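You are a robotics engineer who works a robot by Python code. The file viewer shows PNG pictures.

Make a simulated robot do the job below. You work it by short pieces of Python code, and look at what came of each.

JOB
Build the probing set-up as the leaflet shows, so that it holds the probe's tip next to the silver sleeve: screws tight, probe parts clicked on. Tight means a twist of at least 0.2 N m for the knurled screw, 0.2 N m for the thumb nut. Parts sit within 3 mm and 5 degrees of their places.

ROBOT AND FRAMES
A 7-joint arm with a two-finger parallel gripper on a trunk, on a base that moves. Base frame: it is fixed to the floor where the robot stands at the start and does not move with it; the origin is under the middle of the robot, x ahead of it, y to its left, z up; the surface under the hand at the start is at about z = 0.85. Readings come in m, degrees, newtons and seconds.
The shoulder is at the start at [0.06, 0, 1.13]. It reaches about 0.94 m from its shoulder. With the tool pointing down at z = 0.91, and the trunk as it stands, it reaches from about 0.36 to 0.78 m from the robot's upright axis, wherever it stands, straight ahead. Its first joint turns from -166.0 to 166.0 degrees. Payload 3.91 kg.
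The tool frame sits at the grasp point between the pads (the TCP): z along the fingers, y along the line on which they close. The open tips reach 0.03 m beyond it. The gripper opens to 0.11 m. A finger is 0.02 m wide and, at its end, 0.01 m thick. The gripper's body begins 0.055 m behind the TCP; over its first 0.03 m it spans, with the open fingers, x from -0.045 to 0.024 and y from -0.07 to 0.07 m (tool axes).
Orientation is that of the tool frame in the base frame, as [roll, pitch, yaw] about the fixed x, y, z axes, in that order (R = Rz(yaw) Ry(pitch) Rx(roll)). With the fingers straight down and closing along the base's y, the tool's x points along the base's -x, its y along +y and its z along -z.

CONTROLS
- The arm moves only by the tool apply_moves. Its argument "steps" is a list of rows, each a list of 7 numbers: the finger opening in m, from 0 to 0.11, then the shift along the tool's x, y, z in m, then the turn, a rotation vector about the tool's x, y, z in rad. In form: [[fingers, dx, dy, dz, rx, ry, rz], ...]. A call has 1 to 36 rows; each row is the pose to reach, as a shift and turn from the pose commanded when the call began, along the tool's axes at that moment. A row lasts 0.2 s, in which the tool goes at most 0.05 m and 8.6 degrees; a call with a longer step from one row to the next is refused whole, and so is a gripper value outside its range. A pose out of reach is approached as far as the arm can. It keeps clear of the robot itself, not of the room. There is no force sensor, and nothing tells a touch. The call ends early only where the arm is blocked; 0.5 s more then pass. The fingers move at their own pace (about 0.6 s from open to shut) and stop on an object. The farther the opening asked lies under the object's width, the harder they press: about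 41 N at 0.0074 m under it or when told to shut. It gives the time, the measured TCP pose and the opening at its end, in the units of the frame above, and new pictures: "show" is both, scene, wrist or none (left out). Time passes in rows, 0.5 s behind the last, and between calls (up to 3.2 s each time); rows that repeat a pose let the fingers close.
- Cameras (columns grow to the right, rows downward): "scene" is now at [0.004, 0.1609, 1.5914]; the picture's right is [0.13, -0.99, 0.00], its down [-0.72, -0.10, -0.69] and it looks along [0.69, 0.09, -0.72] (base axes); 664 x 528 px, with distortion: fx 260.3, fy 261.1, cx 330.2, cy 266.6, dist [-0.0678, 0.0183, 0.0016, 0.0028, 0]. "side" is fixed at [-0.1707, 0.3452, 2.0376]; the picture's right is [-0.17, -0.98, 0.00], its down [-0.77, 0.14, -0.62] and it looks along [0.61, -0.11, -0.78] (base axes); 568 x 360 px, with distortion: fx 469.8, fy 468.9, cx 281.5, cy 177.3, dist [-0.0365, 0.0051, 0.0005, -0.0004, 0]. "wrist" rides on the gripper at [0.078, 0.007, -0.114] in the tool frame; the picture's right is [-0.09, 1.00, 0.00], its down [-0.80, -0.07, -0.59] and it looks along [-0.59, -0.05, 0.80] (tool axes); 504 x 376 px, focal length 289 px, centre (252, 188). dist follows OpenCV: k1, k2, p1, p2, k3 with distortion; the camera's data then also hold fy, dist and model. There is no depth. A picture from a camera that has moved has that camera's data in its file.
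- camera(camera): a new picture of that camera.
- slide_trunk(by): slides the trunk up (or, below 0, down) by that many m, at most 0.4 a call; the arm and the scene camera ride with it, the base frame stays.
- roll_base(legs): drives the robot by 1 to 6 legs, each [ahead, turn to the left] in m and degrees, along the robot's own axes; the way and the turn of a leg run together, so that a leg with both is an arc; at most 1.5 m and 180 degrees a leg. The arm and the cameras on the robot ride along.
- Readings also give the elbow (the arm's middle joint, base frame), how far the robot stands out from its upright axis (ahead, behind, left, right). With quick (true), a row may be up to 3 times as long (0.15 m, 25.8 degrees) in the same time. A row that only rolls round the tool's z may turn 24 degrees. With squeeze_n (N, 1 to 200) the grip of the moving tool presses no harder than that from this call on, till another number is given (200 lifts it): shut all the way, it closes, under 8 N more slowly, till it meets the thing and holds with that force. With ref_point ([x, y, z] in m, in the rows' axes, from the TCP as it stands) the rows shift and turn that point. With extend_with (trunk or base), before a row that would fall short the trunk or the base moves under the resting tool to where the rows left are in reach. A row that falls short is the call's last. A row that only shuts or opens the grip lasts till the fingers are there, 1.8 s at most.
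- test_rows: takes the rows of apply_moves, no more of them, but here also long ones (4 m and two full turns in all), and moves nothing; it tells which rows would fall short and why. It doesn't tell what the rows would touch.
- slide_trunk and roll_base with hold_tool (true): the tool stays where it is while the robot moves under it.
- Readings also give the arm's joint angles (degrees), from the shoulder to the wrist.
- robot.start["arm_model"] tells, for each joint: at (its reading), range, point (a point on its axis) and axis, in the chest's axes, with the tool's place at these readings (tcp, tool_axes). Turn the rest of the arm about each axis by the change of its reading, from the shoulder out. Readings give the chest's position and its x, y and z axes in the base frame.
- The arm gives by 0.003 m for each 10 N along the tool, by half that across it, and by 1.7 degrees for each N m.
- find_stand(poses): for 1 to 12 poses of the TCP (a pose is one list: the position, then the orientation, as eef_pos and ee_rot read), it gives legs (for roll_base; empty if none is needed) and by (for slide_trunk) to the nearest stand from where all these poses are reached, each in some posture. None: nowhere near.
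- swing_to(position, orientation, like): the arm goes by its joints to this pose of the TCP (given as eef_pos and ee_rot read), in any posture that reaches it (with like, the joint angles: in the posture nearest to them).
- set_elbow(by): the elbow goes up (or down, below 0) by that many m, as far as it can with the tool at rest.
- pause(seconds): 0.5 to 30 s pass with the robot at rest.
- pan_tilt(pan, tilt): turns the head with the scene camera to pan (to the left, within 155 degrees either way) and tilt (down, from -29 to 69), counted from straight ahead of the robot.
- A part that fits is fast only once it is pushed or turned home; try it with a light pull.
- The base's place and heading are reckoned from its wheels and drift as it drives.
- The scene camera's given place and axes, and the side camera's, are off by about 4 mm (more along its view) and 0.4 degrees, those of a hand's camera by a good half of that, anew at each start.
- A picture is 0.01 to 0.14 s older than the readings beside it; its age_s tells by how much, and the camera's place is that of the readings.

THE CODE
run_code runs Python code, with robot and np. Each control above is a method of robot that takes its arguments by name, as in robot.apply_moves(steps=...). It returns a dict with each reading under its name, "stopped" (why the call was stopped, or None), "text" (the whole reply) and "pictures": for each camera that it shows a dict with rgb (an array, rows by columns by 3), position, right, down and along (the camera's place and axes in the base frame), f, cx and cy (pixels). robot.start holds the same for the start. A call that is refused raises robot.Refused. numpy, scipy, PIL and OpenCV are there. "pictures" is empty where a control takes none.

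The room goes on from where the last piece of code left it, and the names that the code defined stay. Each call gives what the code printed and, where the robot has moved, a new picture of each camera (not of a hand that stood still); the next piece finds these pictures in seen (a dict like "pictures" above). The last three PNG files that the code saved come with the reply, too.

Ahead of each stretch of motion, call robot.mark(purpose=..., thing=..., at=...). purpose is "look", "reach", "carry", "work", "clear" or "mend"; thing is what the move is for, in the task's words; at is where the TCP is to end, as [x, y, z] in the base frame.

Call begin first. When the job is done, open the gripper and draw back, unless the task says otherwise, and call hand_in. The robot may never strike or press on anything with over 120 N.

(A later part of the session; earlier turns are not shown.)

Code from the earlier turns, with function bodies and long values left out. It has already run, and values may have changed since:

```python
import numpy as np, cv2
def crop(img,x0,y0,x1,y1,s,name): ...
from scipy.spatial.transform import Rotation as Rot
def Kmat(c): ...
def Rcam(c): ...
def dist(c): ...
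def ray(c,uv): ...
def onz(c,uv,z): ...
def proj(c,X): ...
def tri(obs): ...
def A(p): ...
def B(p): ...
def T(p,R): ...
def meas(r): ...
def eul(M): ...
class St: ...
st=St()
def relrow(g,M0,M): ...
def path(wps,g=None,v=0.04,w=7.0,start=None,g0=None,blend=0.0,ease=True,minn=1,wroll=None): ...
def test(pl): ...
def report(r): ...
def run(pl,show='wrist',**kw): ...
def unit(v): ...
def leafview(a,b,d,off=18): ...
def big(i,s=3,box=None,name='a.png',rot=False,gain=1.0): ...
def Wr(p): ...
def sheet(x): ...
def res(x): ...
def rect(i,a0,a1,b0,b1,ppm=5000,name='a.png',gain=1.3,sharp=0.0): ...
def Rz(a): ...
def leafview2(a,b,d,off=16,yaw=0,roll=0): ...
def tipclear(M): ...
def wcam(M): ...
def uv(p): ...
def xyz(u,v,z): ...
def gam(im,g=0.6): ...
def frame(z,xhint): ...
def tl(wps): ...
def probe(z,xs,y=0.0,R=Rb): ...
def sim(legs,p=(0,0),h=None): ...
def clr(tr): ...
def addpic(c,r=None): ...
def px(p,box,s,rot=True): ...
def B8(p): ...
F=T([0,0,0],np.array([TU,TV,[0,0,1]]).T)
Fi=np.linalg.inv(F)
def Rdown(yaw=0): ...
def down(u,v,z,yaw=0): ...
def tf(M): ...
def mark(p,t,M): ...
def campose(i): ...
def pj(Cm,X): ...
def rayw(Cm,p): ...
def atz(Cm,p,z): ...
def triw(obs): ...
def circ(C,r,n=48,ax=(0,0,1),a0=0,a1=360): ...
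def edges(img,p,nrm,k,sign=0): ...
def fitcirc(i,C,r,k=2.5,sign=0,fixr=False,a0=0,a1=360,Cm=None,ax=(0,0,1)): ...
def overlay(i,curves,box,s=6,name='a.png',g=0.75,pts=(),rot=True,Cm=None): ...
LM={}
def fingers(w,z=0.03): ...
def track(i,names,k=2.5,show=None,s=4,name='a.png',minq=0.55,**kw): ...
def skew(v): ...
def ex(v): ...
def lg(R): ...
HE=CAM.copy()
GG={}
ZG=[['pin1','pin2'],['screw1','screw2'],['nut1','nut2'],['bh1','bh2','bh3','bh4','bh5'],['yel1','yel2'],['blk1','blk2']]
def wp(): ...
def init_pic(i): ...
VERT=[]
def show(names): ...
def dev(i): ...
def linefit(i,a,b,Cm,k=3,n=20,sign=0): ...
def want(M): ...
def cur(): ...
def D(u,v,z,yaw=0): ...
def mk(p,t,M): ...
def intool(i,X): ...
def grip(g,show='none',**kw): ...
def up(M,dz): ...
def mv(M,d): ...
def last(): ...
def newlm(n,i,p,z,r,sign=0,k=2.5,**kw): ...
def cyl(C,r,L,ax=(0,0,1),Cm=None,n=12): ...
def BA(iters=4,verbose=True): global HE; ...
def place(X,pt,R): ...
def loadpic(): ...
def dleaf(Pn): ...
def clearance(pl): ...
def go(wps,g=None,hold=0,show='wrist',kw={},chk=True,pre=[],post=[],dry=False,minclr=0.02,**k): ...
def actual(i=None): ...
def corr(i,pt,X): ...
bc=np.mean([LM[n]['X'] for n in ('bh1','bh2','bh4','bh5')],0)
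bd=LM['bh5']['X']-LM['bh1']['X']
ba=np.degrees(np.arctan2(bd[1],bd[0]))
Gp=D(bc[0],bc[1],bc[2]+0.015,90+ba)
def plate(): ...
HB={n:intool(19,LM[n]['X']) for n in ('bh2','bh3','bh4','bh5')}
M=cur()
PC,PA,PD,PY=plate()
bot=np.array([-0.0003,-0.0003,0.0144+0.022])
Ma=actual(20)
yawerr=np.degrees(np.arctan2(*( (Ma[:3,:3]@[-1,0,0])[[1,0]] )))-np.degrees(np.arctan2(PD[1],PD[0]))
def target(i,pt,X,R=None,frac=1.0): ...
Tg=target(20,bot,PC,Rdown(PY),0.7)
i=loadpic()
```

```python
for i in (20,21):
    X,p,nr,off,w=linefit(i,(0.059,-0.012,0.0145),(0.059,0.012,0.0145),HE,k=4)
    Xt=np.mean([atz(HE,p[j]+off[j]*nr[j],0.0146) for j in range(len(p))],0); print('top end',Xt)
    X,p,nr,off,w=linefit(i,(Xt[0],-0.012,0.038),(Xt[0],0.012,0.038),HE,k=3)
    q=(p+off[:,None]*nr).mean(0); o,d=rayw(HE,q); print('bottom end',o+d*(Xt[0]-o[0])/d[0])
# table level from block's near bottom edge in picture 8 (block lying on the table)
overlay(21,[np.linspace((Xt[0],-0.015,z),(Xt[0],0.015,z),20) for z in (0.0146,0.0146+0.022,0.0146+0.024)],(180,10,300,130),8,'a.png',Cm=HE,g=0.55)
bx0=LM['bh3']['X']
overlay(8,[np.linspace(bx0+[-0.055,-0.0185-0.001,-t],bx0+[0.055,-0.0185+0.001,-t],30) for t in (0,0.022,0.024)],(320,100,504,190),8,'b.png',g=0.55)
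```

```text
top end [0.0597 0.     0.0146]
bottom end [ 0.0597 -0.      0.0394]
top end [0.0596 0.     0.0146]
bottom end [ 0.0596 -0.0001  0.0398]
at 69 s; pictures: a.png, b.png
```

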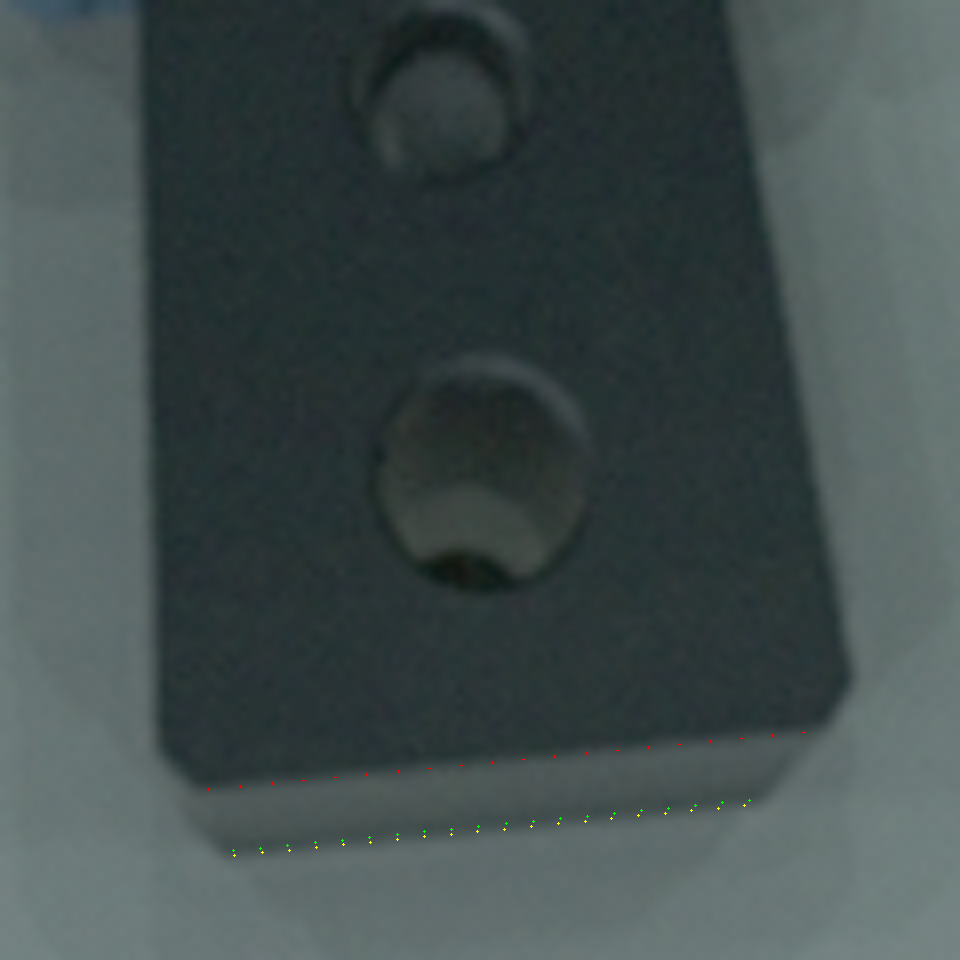

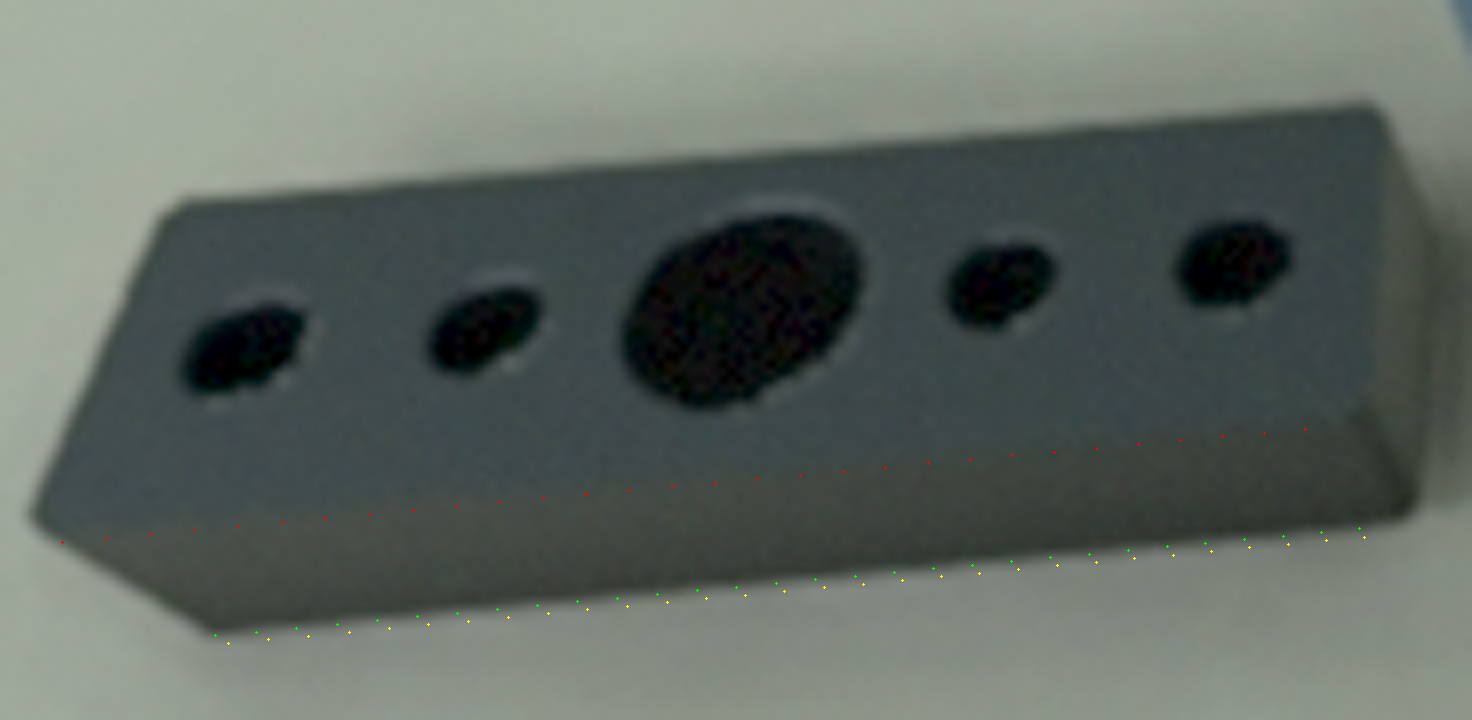

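```python
M=up(cur(),0.004)
mk('clear','black block',up(M,0.04))
go([],pre=[(0.0,M),(0.048,M)],show='none')
show(['screw1','screw2','t1'])
X=LM['screw1']['X']; Gp=D(X[0],X[1],X[2]+0.03-0.0105)
mk('reach','knurled screw',Gp)
r=go([up(M,0.03),up(M,0.08),D(0.47,0.70,0.995,-8),up(Gp,0.07),up(Gp,0.02),Gp],g=[0.048,0.048,0.04,0.04,0.04,0.04],v=[0.02,0.04,0.045,0.045,0.03,0.012],blend=2)
i=last(); track(i,['screw1','screw2','bush','t1'],show=(50,70,450,230),s=4); BA(); dev(i); print(intool(i,LM['screw1']['X']))
```

```text
2 rows, clearance (0.182, 0.305)
t 70.1 pos [0.8709, 0.0228, 0.9101] rot [179.9, -0.1, -142.7] grip 0.0479 stopped None
  err base mm [-0.1  1.1  1. ] rot(tool) deg [-0.15  0.01 -0.07] q [58.5, 52.1, -3.9, 90.3, 5.0, 37.8, -50.0] chest z 1.1631 elbow [0.6315, 0.0755, 1.3669]
  screw1 [0.2143 0.678  0.9003] sd [0.3 0.4 0.6] r 13.2 [6, 7, 8, 9, 15]
  screw2 [0.2741 0.6788 0.9003] sd [0.4 0.5 0.6] r 13.2 [6, 7, 15]
  t1 [0.1142 0.6769 0.863 ] sd [ 4.2  8.8 17.5] r 5.4 [15]
20 rows, clearance (0.03, 0.144)
t 74.6 pos [0.5713, 0.4228, 0.9185] rot [179.9, 0.0, -126.0] grip 0.0405 stopped None
  err base mm [-2.2  1.  -1.8] rot(tool) deg [-0.09 -0.09 -0.29] q [2.2, 37.0, -0.1, 124.5, 0.9, 18.6, -4.8] chest z 1.1631 elbow [0.4765, 0.3103, 1.4433]
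  pic 22 wrist
screw1 d [-1.24 -0.59] r 13.32 q 0.73 
screw2 d [-1.21 -0.33] r 13.34 q 0.85 
bush d [-1.09  0.47] r 15.31 q 0.87 
t1 d [-0.66 -0.94] r 5.5 q 0.97 
BA rms 0.13 worst [(0.4, 'pin1', 8), (0.4, 'sleeve', 6), (0.4, 'pin1', 9), (0.3, 'h1', 11)] HE mm [ 1.37  0.63 -0.96] deg [-0.04 -0.06 -0.06] sd [0.29 0.27 0.44]
 pic 22 tool [0.2134 0.678  0.9195] dev mm [-0.79  0.01 -0.25] deg [ 0.02  0.11 -0.14]
[ 0.     -0.001   0.0194]
at 75 s; pictures: scene, wrist, side, a.png
```

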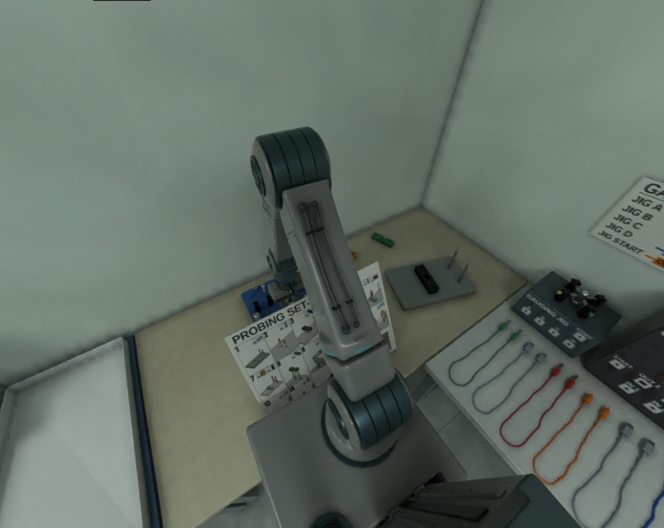

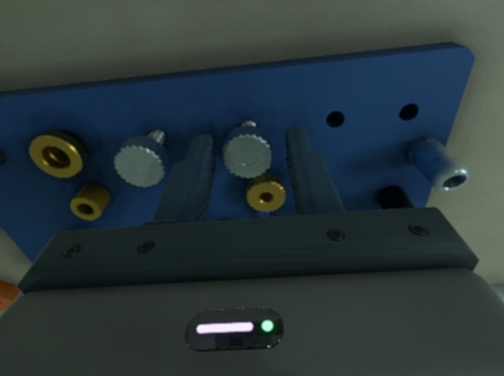

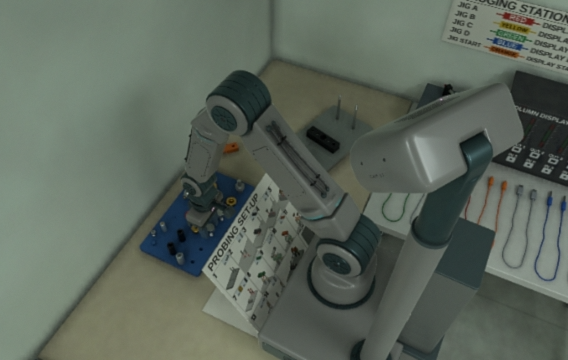

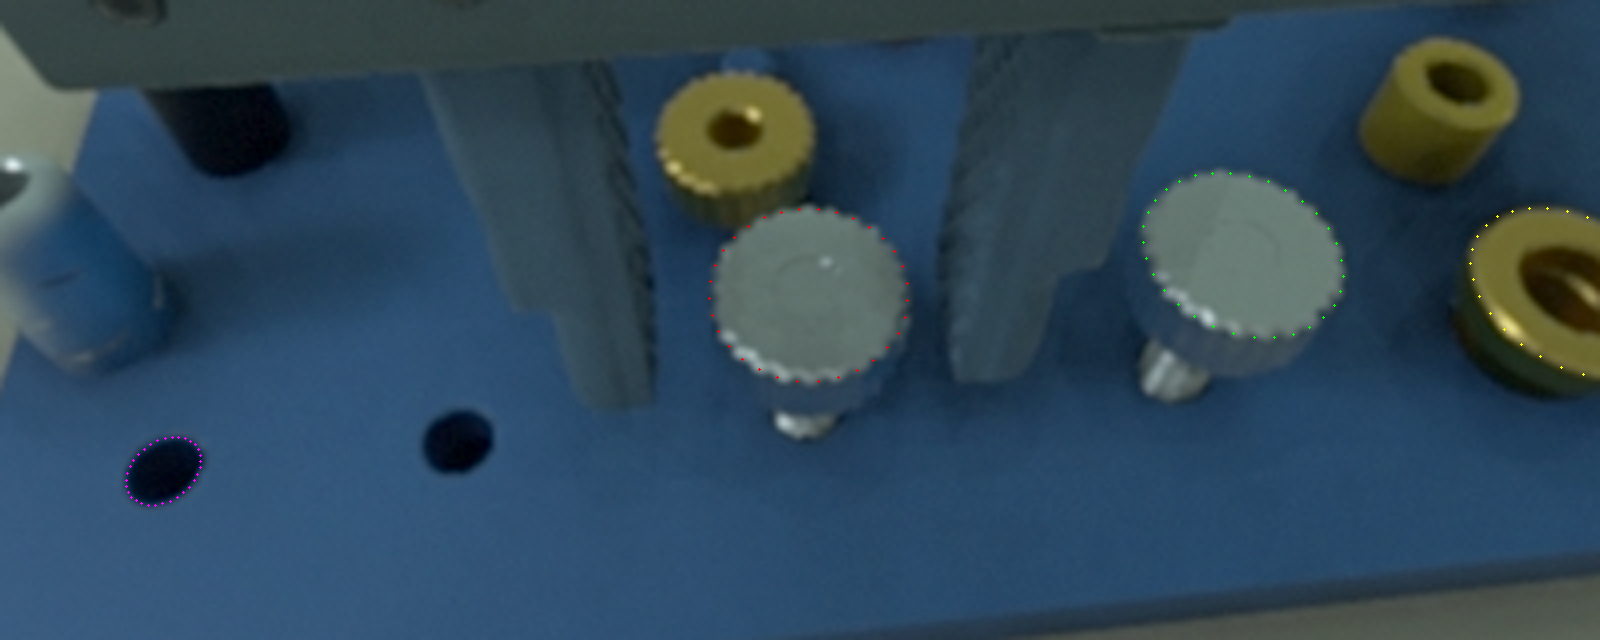

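```python
newlm('t2',22,px((459,440),(50,70,450,230),4),LM['t1']['X'][2],0.0055,1); ZG.append(['t1','t2'])
X=LM['screw1']['X']; M=target(22,np.array([0,0,0.0194]),X,Rdown(0))
PC,PA,PD,PY=plate(); ZB=PC[2]+0.0244
tip=np.array([0,0,0.0194+0.050])
Tg=place(np.r_[LM['h1']['X'][:2],ZB+0.022],tip,Rdown(88))
mk('carry','knurled screw',up(Tg,-0.046))
r=go([up(M,0.025),mv(M,[0,0.01,0.095]),D(0.47,0.71,1.02,35),up(Tg,0.03),Tg],pre=[(0.031,M),(0.0,M)],v=[0.015,0.03,0.045,0.045,0.02],w=8,blend=2)
i=last()
for n,m,rr in (('B1','h1',0.0055),('B2','h2',0.0055),('B4','h3',0.0055),('B5','h4',0.0055)):
    LM[n]=dict(X=np.r_[LM[m]['X'][:2],ZB],r=rr,obs={},sign=0)
LM['B3']=dict(X=np.r_[PC[:2],ZB],r=0.0113,obs={},sign=0)
overlay(i,[circ(LM[n]['X'],LM[n]['r']) for n in ('B1','B2','B3','B4','B5')],(180,60,420,210),6,'a.png',g=0.6)
overlay(i,[cyl([0,0,0.0194],0.0135,0.013),cyl([0,0,0.0324],0.005,0.037)],(210,95,290,190),11,'b.png',Cm=HE,g=0.7)
```

```text
t2 [0.1594 0.6772 0.8634] 5.42 1.0
22 rows, clearance (0.033, 0.119)
t 79.5 pos [0.9087, 0.052, 0.984] rot [-179.9, 0.0, -38.0] grip 0.0242 stopped None
  err base mm [ 0.6  2.2 -2.4] rot(tool) deg [ 0.19 -0.   -0.28] q [68.5, 49.6, 16.8, 82.0, -16.3, 50.8, -136.6] chest z 1.1636 elbow [0.6129, 0.0343, 1.3812]
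  pic 23 wrist
at 80 s; pictures: scene, wrist, side, a.png, b.png
```

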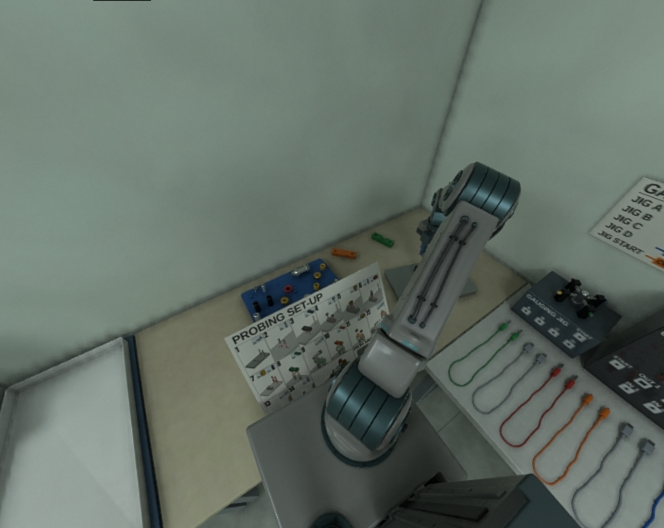

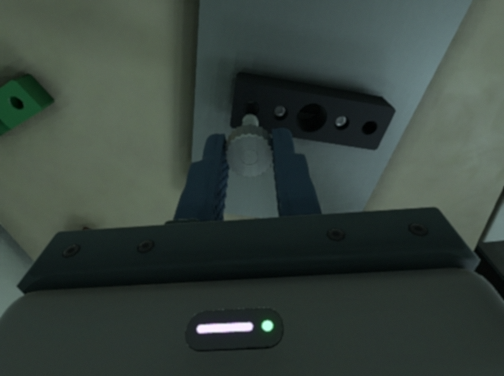

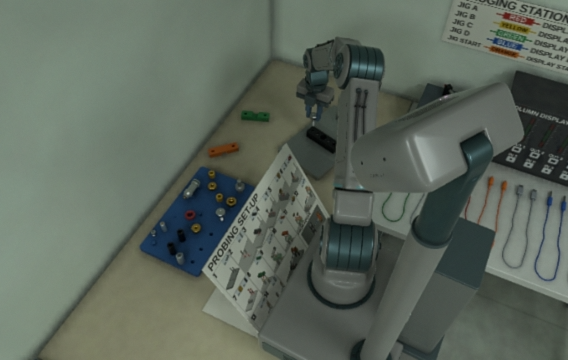

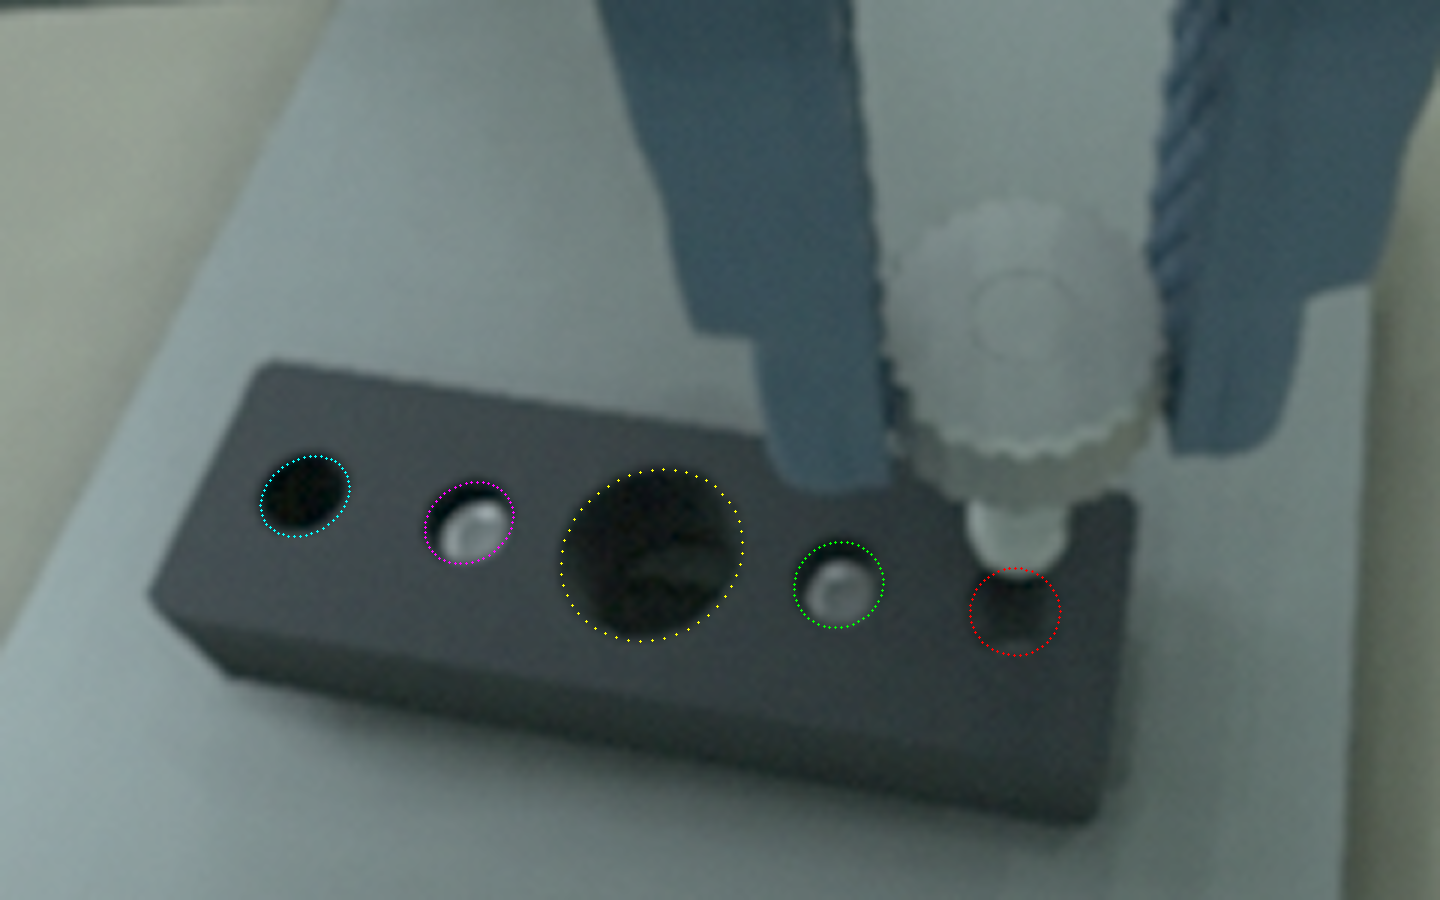

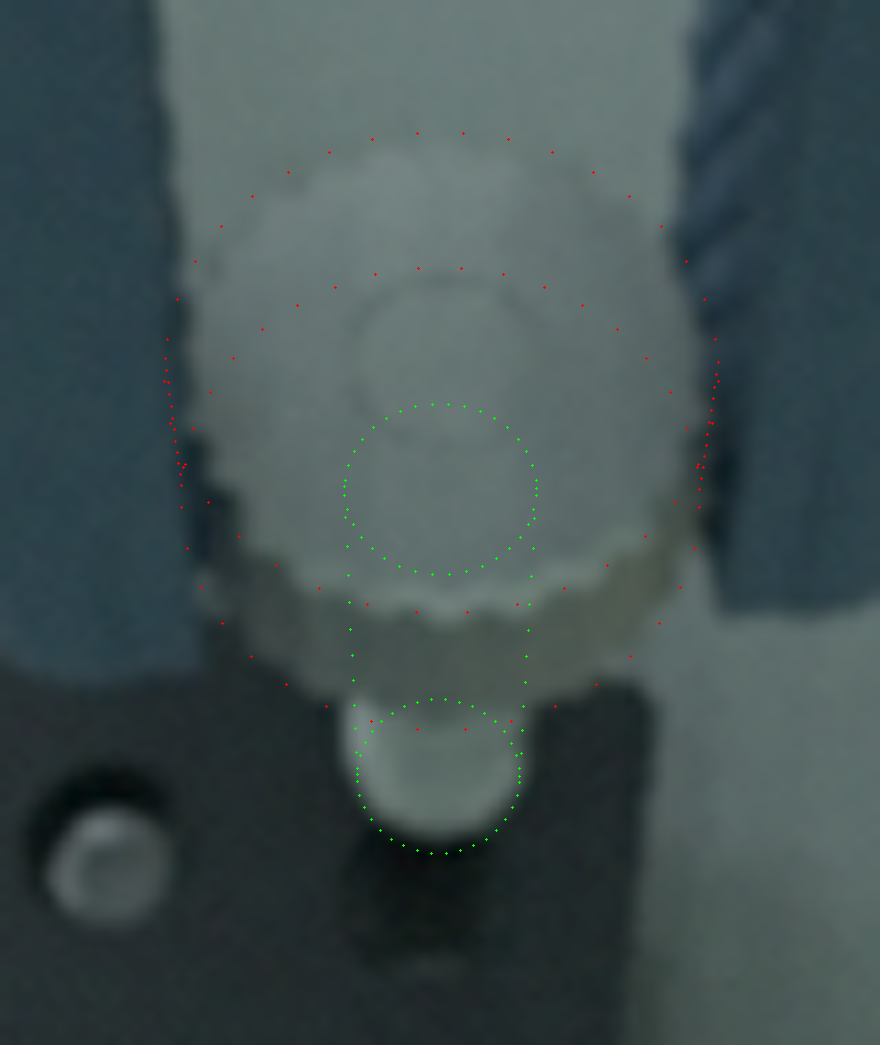

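```python
for n,m in (('B1','h1'),('B2','h2'),('B4','h3'),('B5','h4')): VERT.append((n,m,np.array([0,0,0.024]),(0.0002,0.0002,0.0005)))
VERT.append(('B3','h2',np.r_[-0.024*PD[:2],0.024],(0.0002,0.0002,0.0005)))
ZG.append(['B1','B2','B3','B4','B5'])
for n in ('B3','B5','B1'): LM[n]['sign']=1
track(23,['B3','B5'],show=(180,60,420,210),s=6); BA(); dev(23)
f=fitcirc(23,[0,0,0.0194],0.0132,Cm=HE); print(f)
f=fitcirc(23,[0,0,0.066],0.005,Cm=HE,a0=-70,a1=70,fixr=True,sign=-1); print(f)
Xh=np.r_[LM['h1']['X'][:2],0.94]
for y0,y1 in ((110,-230),(120,-250),(130,-270)):
    wps=[D(*Xh,y) for y in np.linspace(y0,y1,18)]
    print(y0,y1,robot.test_rows(steps=[relrow(0.0,st.cmd,want(M)) for M in wps[:9]])['text'])
try:
    rows=[relrow(0.0,st.cmd,want(D(*Xh,y))) for y in np.arange(110,-290,-20)]
    print(robot.test_rows(steps=rows)['text'])
except Exception as e: print(e)
```

```text
B3 d [0.42 0.44] r 11.32 q 0.95 
B5 d [0.42 0.64] r 5.53 q 1.0 
BA rms 0.13 worst [(0.4, 'pin1', 8), (0.4, 'sleeve', 6), (0.4, 'pin1', 9), (0.3, 'h1', 11)] HE mm [ 1.44  0.66 -1.07] deg [-0.02 -0.05 -0.05] sd [0.29 0.26 0.43]
 pic 23 tool [0.7046 0.5764 0.9847] dev mm [ 0.44  0.3  -0.72] deg [ 0.12 -0.03 -0.03]
{'p': array([249.1033, 155.1192]), 'r': np.float64(0.012697128770030541), 'C': array([ 0.0007, -0.0001,  0.0199]), 'rms': 0.4798749727422624, 'q': 0.5}
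{'p': array([249.65  , 120.7906]), 'r': np.float64(0.005), 'C': array([ 0.0002, -0.    ,  0.0661]), 'rms': 0.10024067345798696, 'q': 1.0}
110 -230 every row is in reach
120 -250 every row is in reach
130 -270 every row is in reach
would fall short: row 12, 13, 14, 15, 16, 17 (row 12: joint 7 at its end (1 is at the shoulder); short by 0.002 m and 94.0 degrees; another posture of the arm reaches the last pose; with extend_with the robot looks for a place from which the rows are in reach)
at 80 s; pictures: scene, wrist, side, a.png
```

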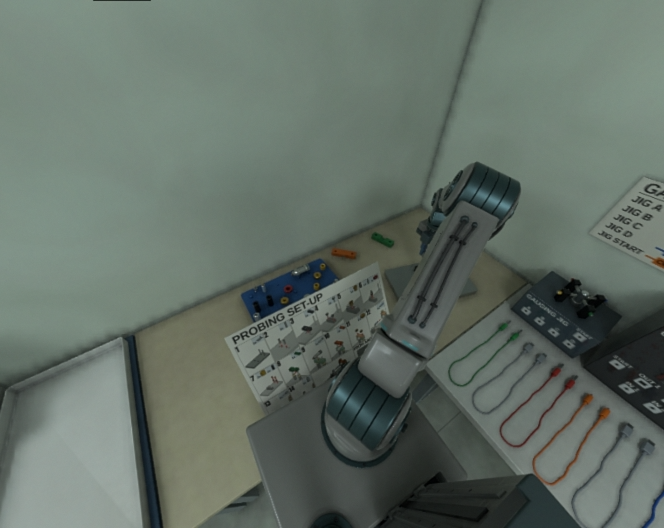

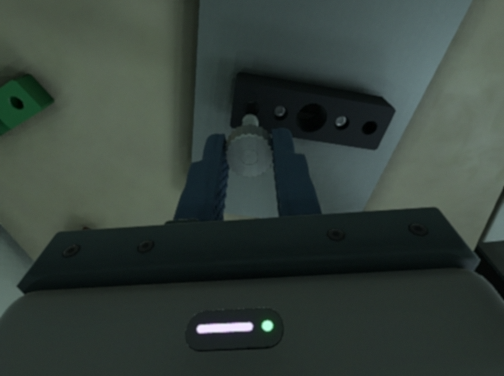

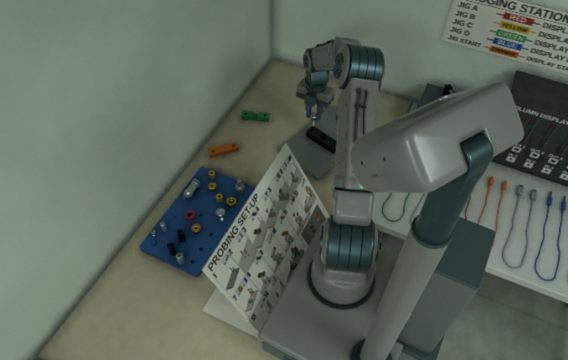

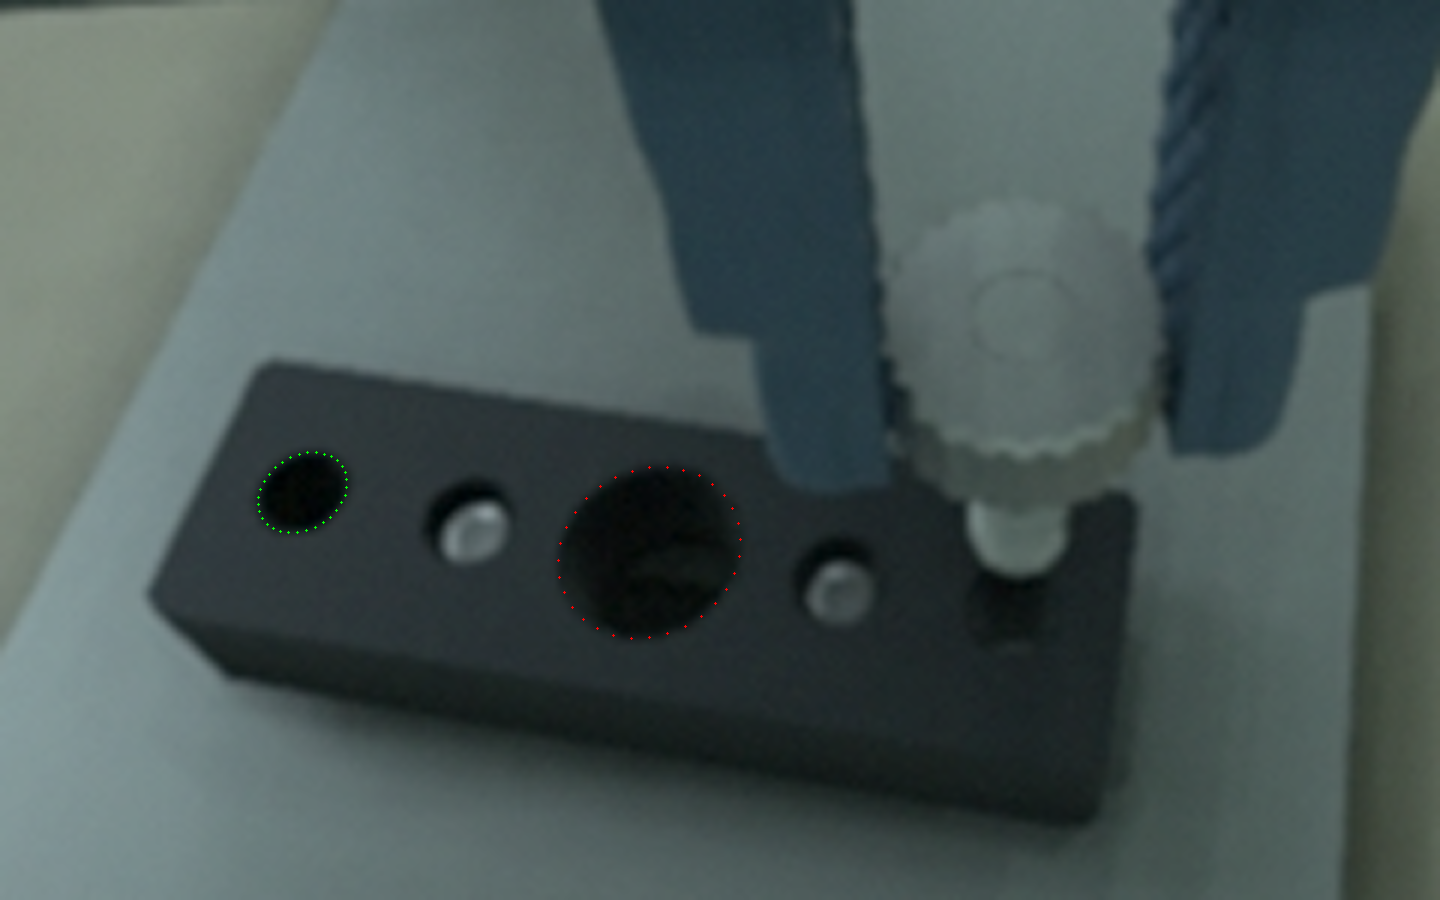

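```python
def relrows(pl,M0):
    rows=[];prev=np.zeros(3)
    for g,M in pl:
        rw=relrow(g,M0,M); v=np.array(rw[4:]); a=np.linalg.norm(v)
        if a>1e-6:
            cands=[v*(1+2*np.pi*k/a) for k in (-1,0,1)]; v=min(cands,key=lambda c: np.linalg.norm(c-prev))
        prev=v; rows.append(rw[:4]+list(map(float,v)))
    return rows
def test(pl):
    rows=relrows(pl,st.cmd)
    if len(rows)>36:
        idx=np.unique(np.linspace(0,len(rows)-1,36).round().astype(int)); rows=[rows[i] for i in idx]
    return robot.test_rows(steps=rows)['text']
def run(pl,show='wrist',**kw):
    r=None
    for i in range(0,len(pl),36):
        ch=pl[i:i+36]; rows=relrows(ch,st.cmd); lastc=(i+36>=len(pl))
        r=robot.apply_moves(steps=rows,show=show if lastc else 'none',**kw)
        st.cmd=ch[-1][1].copy(); st.g=ch[-1][0]; st.last=r
        st.log.append((st.cmd.copy(),meas(r),r['joint angles'],r['grip_width']))
        if r['stopped']:
            print('STOPPED',r['text']); st.epoch+=1; GG[st.epoch]=np.eye(4); st.cmd=meas(r); break
    M=Fi@meas(r); Z=GG[st.epoch]@Fi@st.cmd
    print('t',r['time'],'uvz',M[:3,3],'grip',r['grip_width'],'err mm',((M[:3,3]-Z[:3,3])*1000).round(1),'deg',np.degrees(lg(M[:3,:3]@Z[:3,:3].T)).round(2),'q',r['joint angles'],'chest',r['chest position'][2])
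    for k,c in r['pictures'].items():
        c=dict(c); c['name']=k; c['cmd']=st.cmd.copy(); c['meas']=meas(r); c['grip']=r['grip_width']; c['epoch']=st.epoch; st.pics.append(c); print('  pic',len(st.pics)-1,k)
    if r['stopped']: raise RuntimeError('stopped')
    return r
tip=np.array([0.0003,0,0.0665]); PC,PA,PD,PY=plate()
X=np.r_[(LM['h1']['X'][:2]+LM['B1']['X'][:2])/2,PC[2]]
Tg=target(23,tip,X,Rdown(112),0.6)
r=go([up(Tg,0.030),up(Tg,0.018),up(Tg,-0.003)],v=[0.01,0.005,0.008],w=8)
i=loadpic(); track(i,['B3','B5'],show=(180,80,440,230),s=6); BA(); dev(i)
```

```text
10 rows, clearance (0.209, 0.25)
t 81.7 uvz [0.7038 0.5755 0.938 ] grip 0.0242 err mm [ 0.3 -0.2  4. ] deg [ 0.09  0.2  -0.03] q [71.0, 55.1, 21.0, 81.9, -23.3, 47.5, -156.0] chest 1.1637
  pic 24 wrist
B3 d [0.46 2.08] r 11.32 q 0.6 
B5 d [0.54 2.22] r 5.48 q 1.0 
BA rms 0.12 worst [(0.4, 'pin1', 8), (0.4, 'sleeve', 6), (0.4, 'pin1', 9), (0.3, 'h1', 11)] HE mm [ 1.47  0.67 -1.12] deg [-0.01 -0.05 -0.04] sd [0.29 0.26 0.43]
 pic 24 tool [0.7045 0.5767 0.9376] dev mm [1.06 1.09 3.54] deg [ 0.21  0.2  -0.05]
at 82 s; pictures: scene, wrist, side, a.png
```

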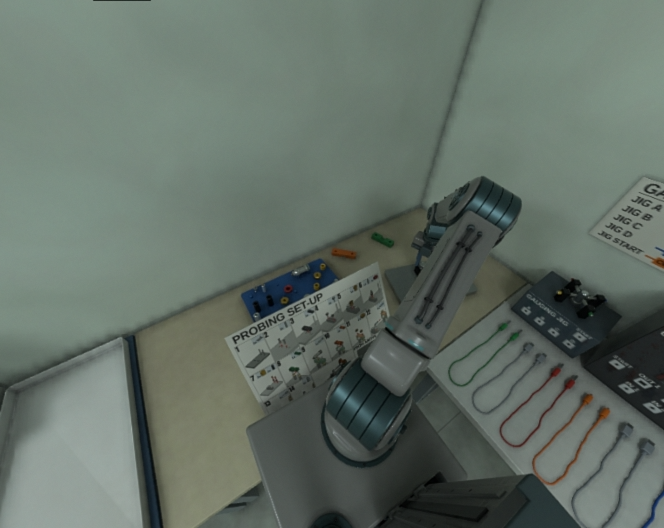

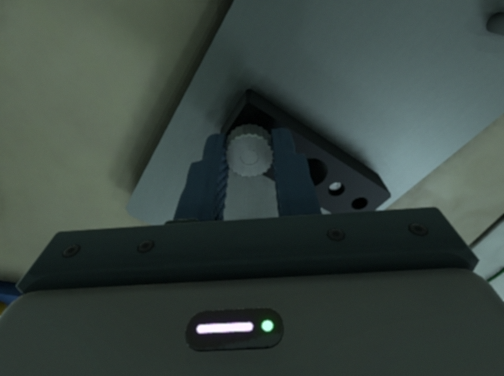

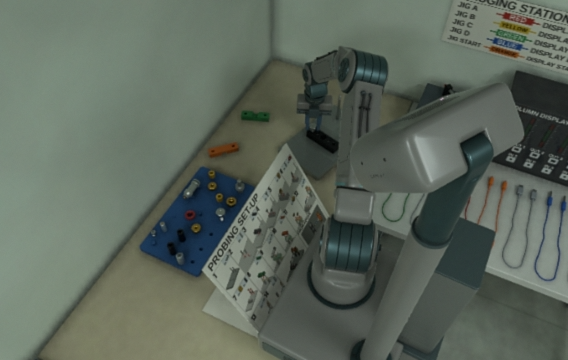

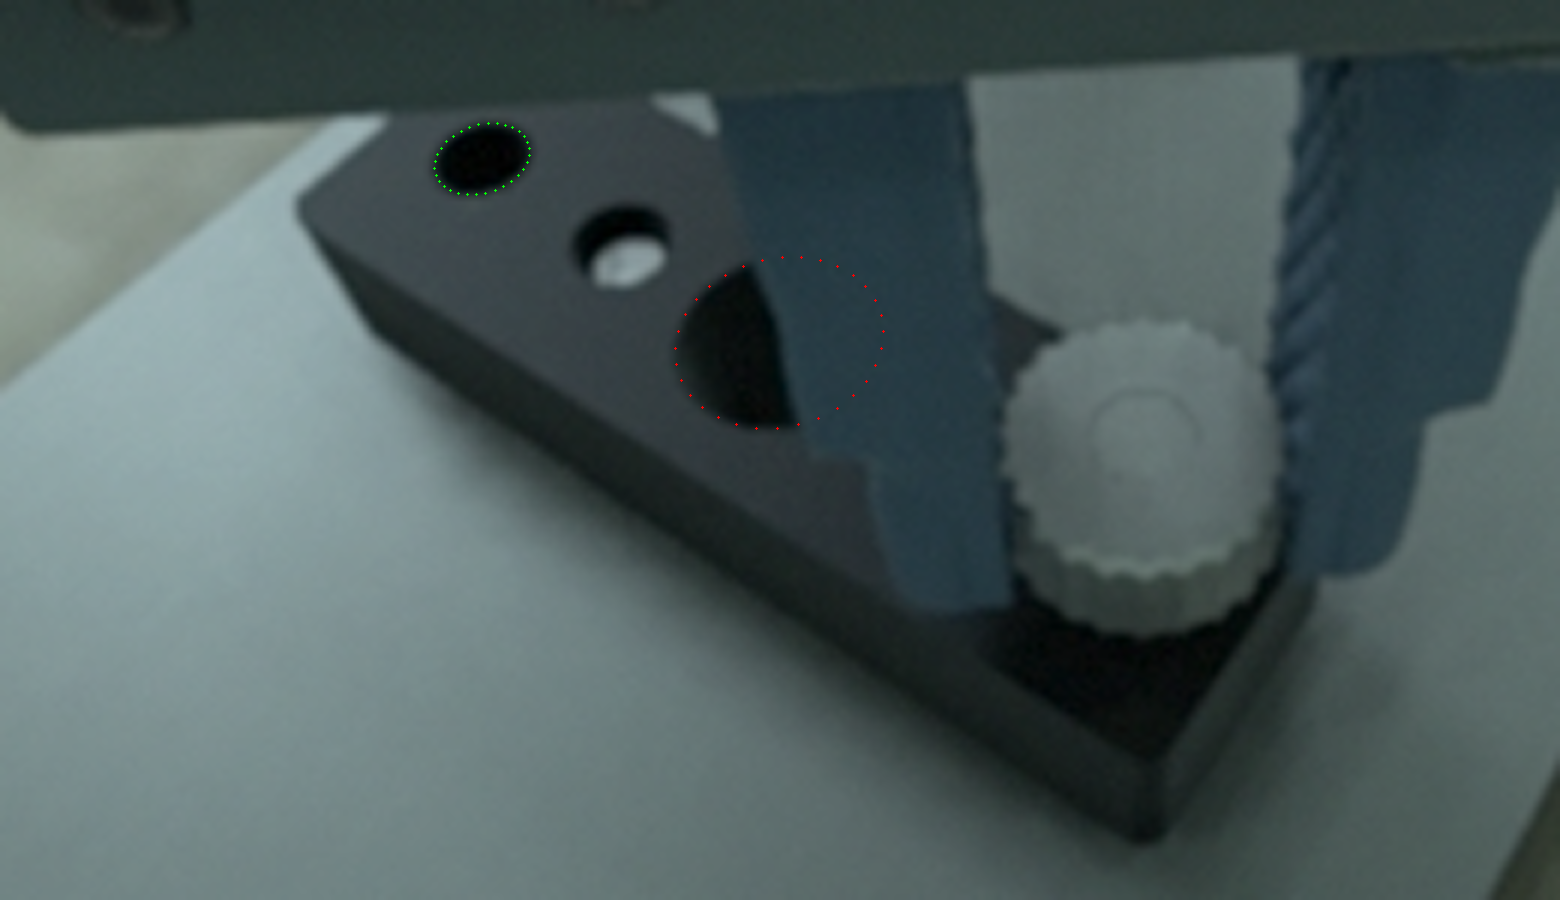

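```python
def spin(M0,deg,dz=0.0,step=22.5,g=0.0,pt=None):
    n=int(np.ceil(abs(deg)/step))+1; w=np.ones(n); w[0]=w[-1]=0.5; s=np.cumsum(w)/w.sum()
    out=[]
    for t in s:
        Q=T([0,0,dz*t],Rz(deg*t))
        if pt is not None: Q=T(pt,np.eye(3))@Q@T(-np.array(pt),np.eye(3))
        out.append((g,M0@Q))
    return out
print(LM['h1']['X'],LM['B1']['X'],cur()[:3,3],Rot.from_matrix(cur()[:3,:3]@Rdown(112).T).as_rotvec(degrees=True))
for deg in (330,345,360,375,390):
    print(deg,test(spin(st.cmd,deg)))
```

```text
[0.7038 0.5759 0.8703] [0.7041 0.576  0.8942] [0.7034 0.5756 0.934 ] [-0.0718  0.0147  0.0147]
330 every row is in reach
345 every row is in reach
360 every row is in reach
375 every row is in reach
390 every row is in reach
at 82 s; pictures: scene, wrist, side
```

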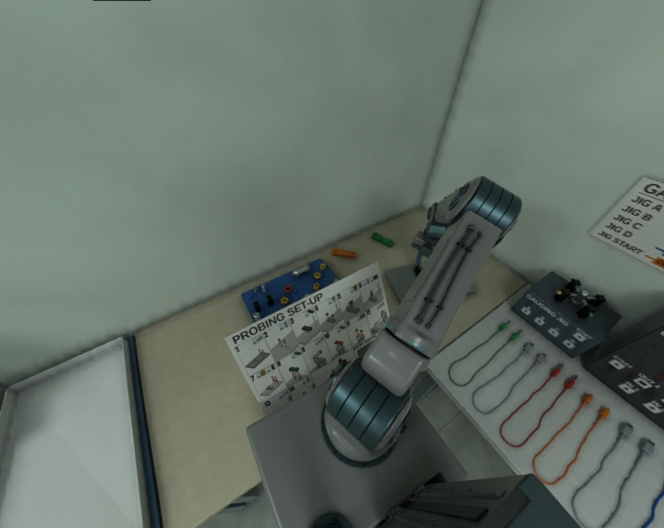

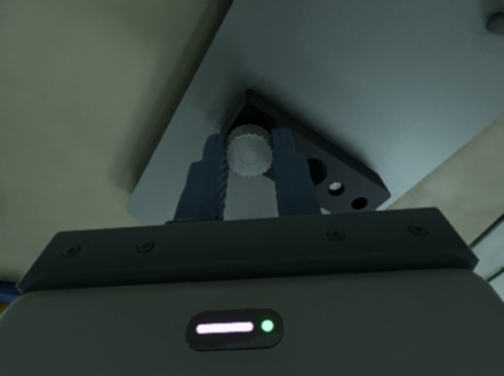

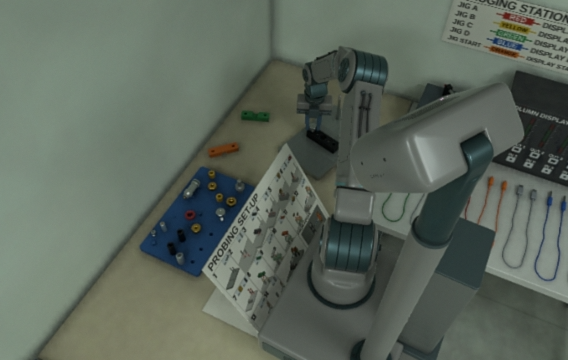

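```python
mk('work','knurled screw',cur())
sh=F[:3,:3]@np.array([0.0006,0.0004,0])
pl=spin(st.cmd,340,dz=0.002)
pl=[(g,mv(M,sh*min(1,(j+1)/3))) for j,(g,M) in enumerate(pl)]
try: r=run(pl)
except robot.Refused as e: print('refused',e)
print(r['elbow'],uv(r['elbow']))
i=loadpic(); overlay(i,[circ(LM[n]['X'],LM[n]['r']) for n in ('B1','B2','B3','B4','B5')],(60,20,440,230),4,'a.png',g=0.6)
```

```text
t 85.5 uvz [0.7046 0.576  0.9348] grip 0.0242 err mm [ 0.6 -0.1  2.8] deg [0.   0.06 0.27] q [28.3, 66.0, -51.7, 81.8, 55.9, 60.0, 133.8] chest 1.1649
  pic 25 wrist
[0.647, 0.2328, 1.2956] [0.3867 0.5686 1.2956]
at 85 s; pictures: scene, wrist, side, a.png
```

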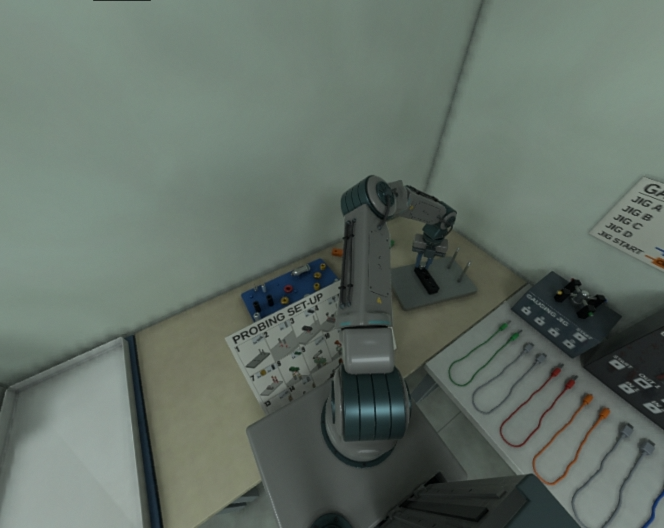

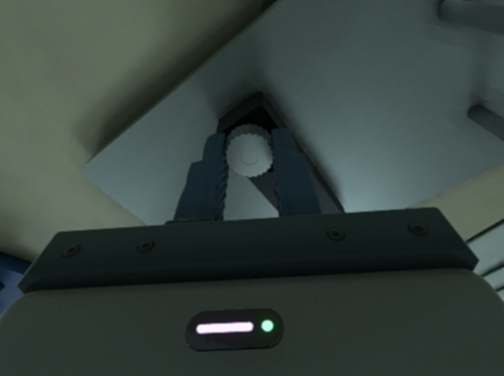

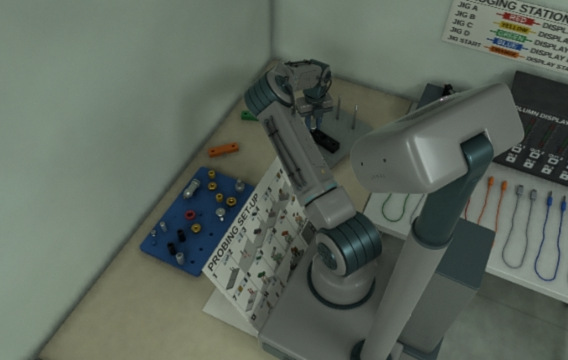

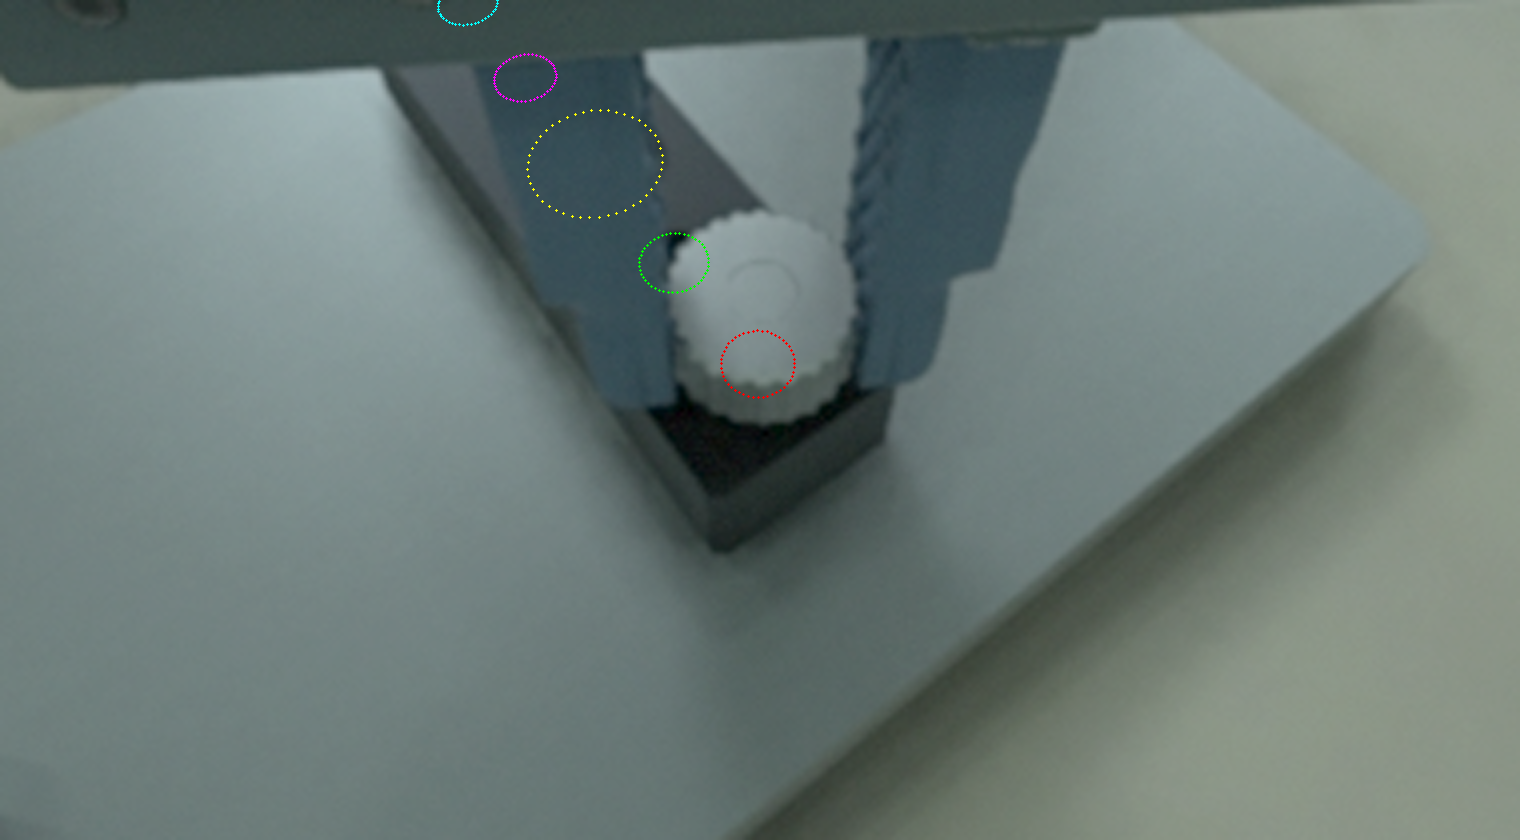

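```python
dev(25)
def cycle(dz_up,deg_back,deg_fwd,feed,gopen=0.036,sq=20,pre=0.001):
    M=mv(st.cmd,[0,0,dz_up]); pl=[(0.0,M),(gopen,M)]
    pl+=spin(M,-deg_back,g=gopen,step=23.5); M=pl[-1][1]; pl+=[(0.0,M)]
    pl+=spin(M,deg_fwd,dz=feed+pre,g=0.0,step=23.5)
    t=test(pl[:len(pl)//2+1])
    assert 'every row' in t,t
    r=run(pl,squeeze_n=sq); i=loadpic(); dev(i); print('elbow',uv(r['elbow'])); return i
i=cycle(0.0027,340,340,0.0028)
overlay(i,[circ(LM[n]['X'],LM[n]['r']) for n in ('B1','B2','B3','B4','B5')],(60,20,440,230),4,'a.png',g=0.6)
```

```text
pic 25 tool [0.7041 0.5763 0.9351] dev mm [0.04 0.25 3.06] deg [0.02 0.08 0.23]
t 93.6 uvz [0.7052 0.5763 0.9338] grip 0.0246 err mm [1.1 0.2 2.9] deg [ 0.13 -0.23 -0.23] q [28.2, 66.1, -51.6, 81.9, 56.3, 59.5, 134.1] chest 1.1633
  pic 26 wrist
 pic 26 tool [0.7056 0.577  0.9341] dev mm [1.54 1.   3.17] deg [ 0.21 -0.19 -0.28]
elbow [0.3867 0.5686 1.2956]
at 94 s; pictures: scene, wrist, side, a.png
```

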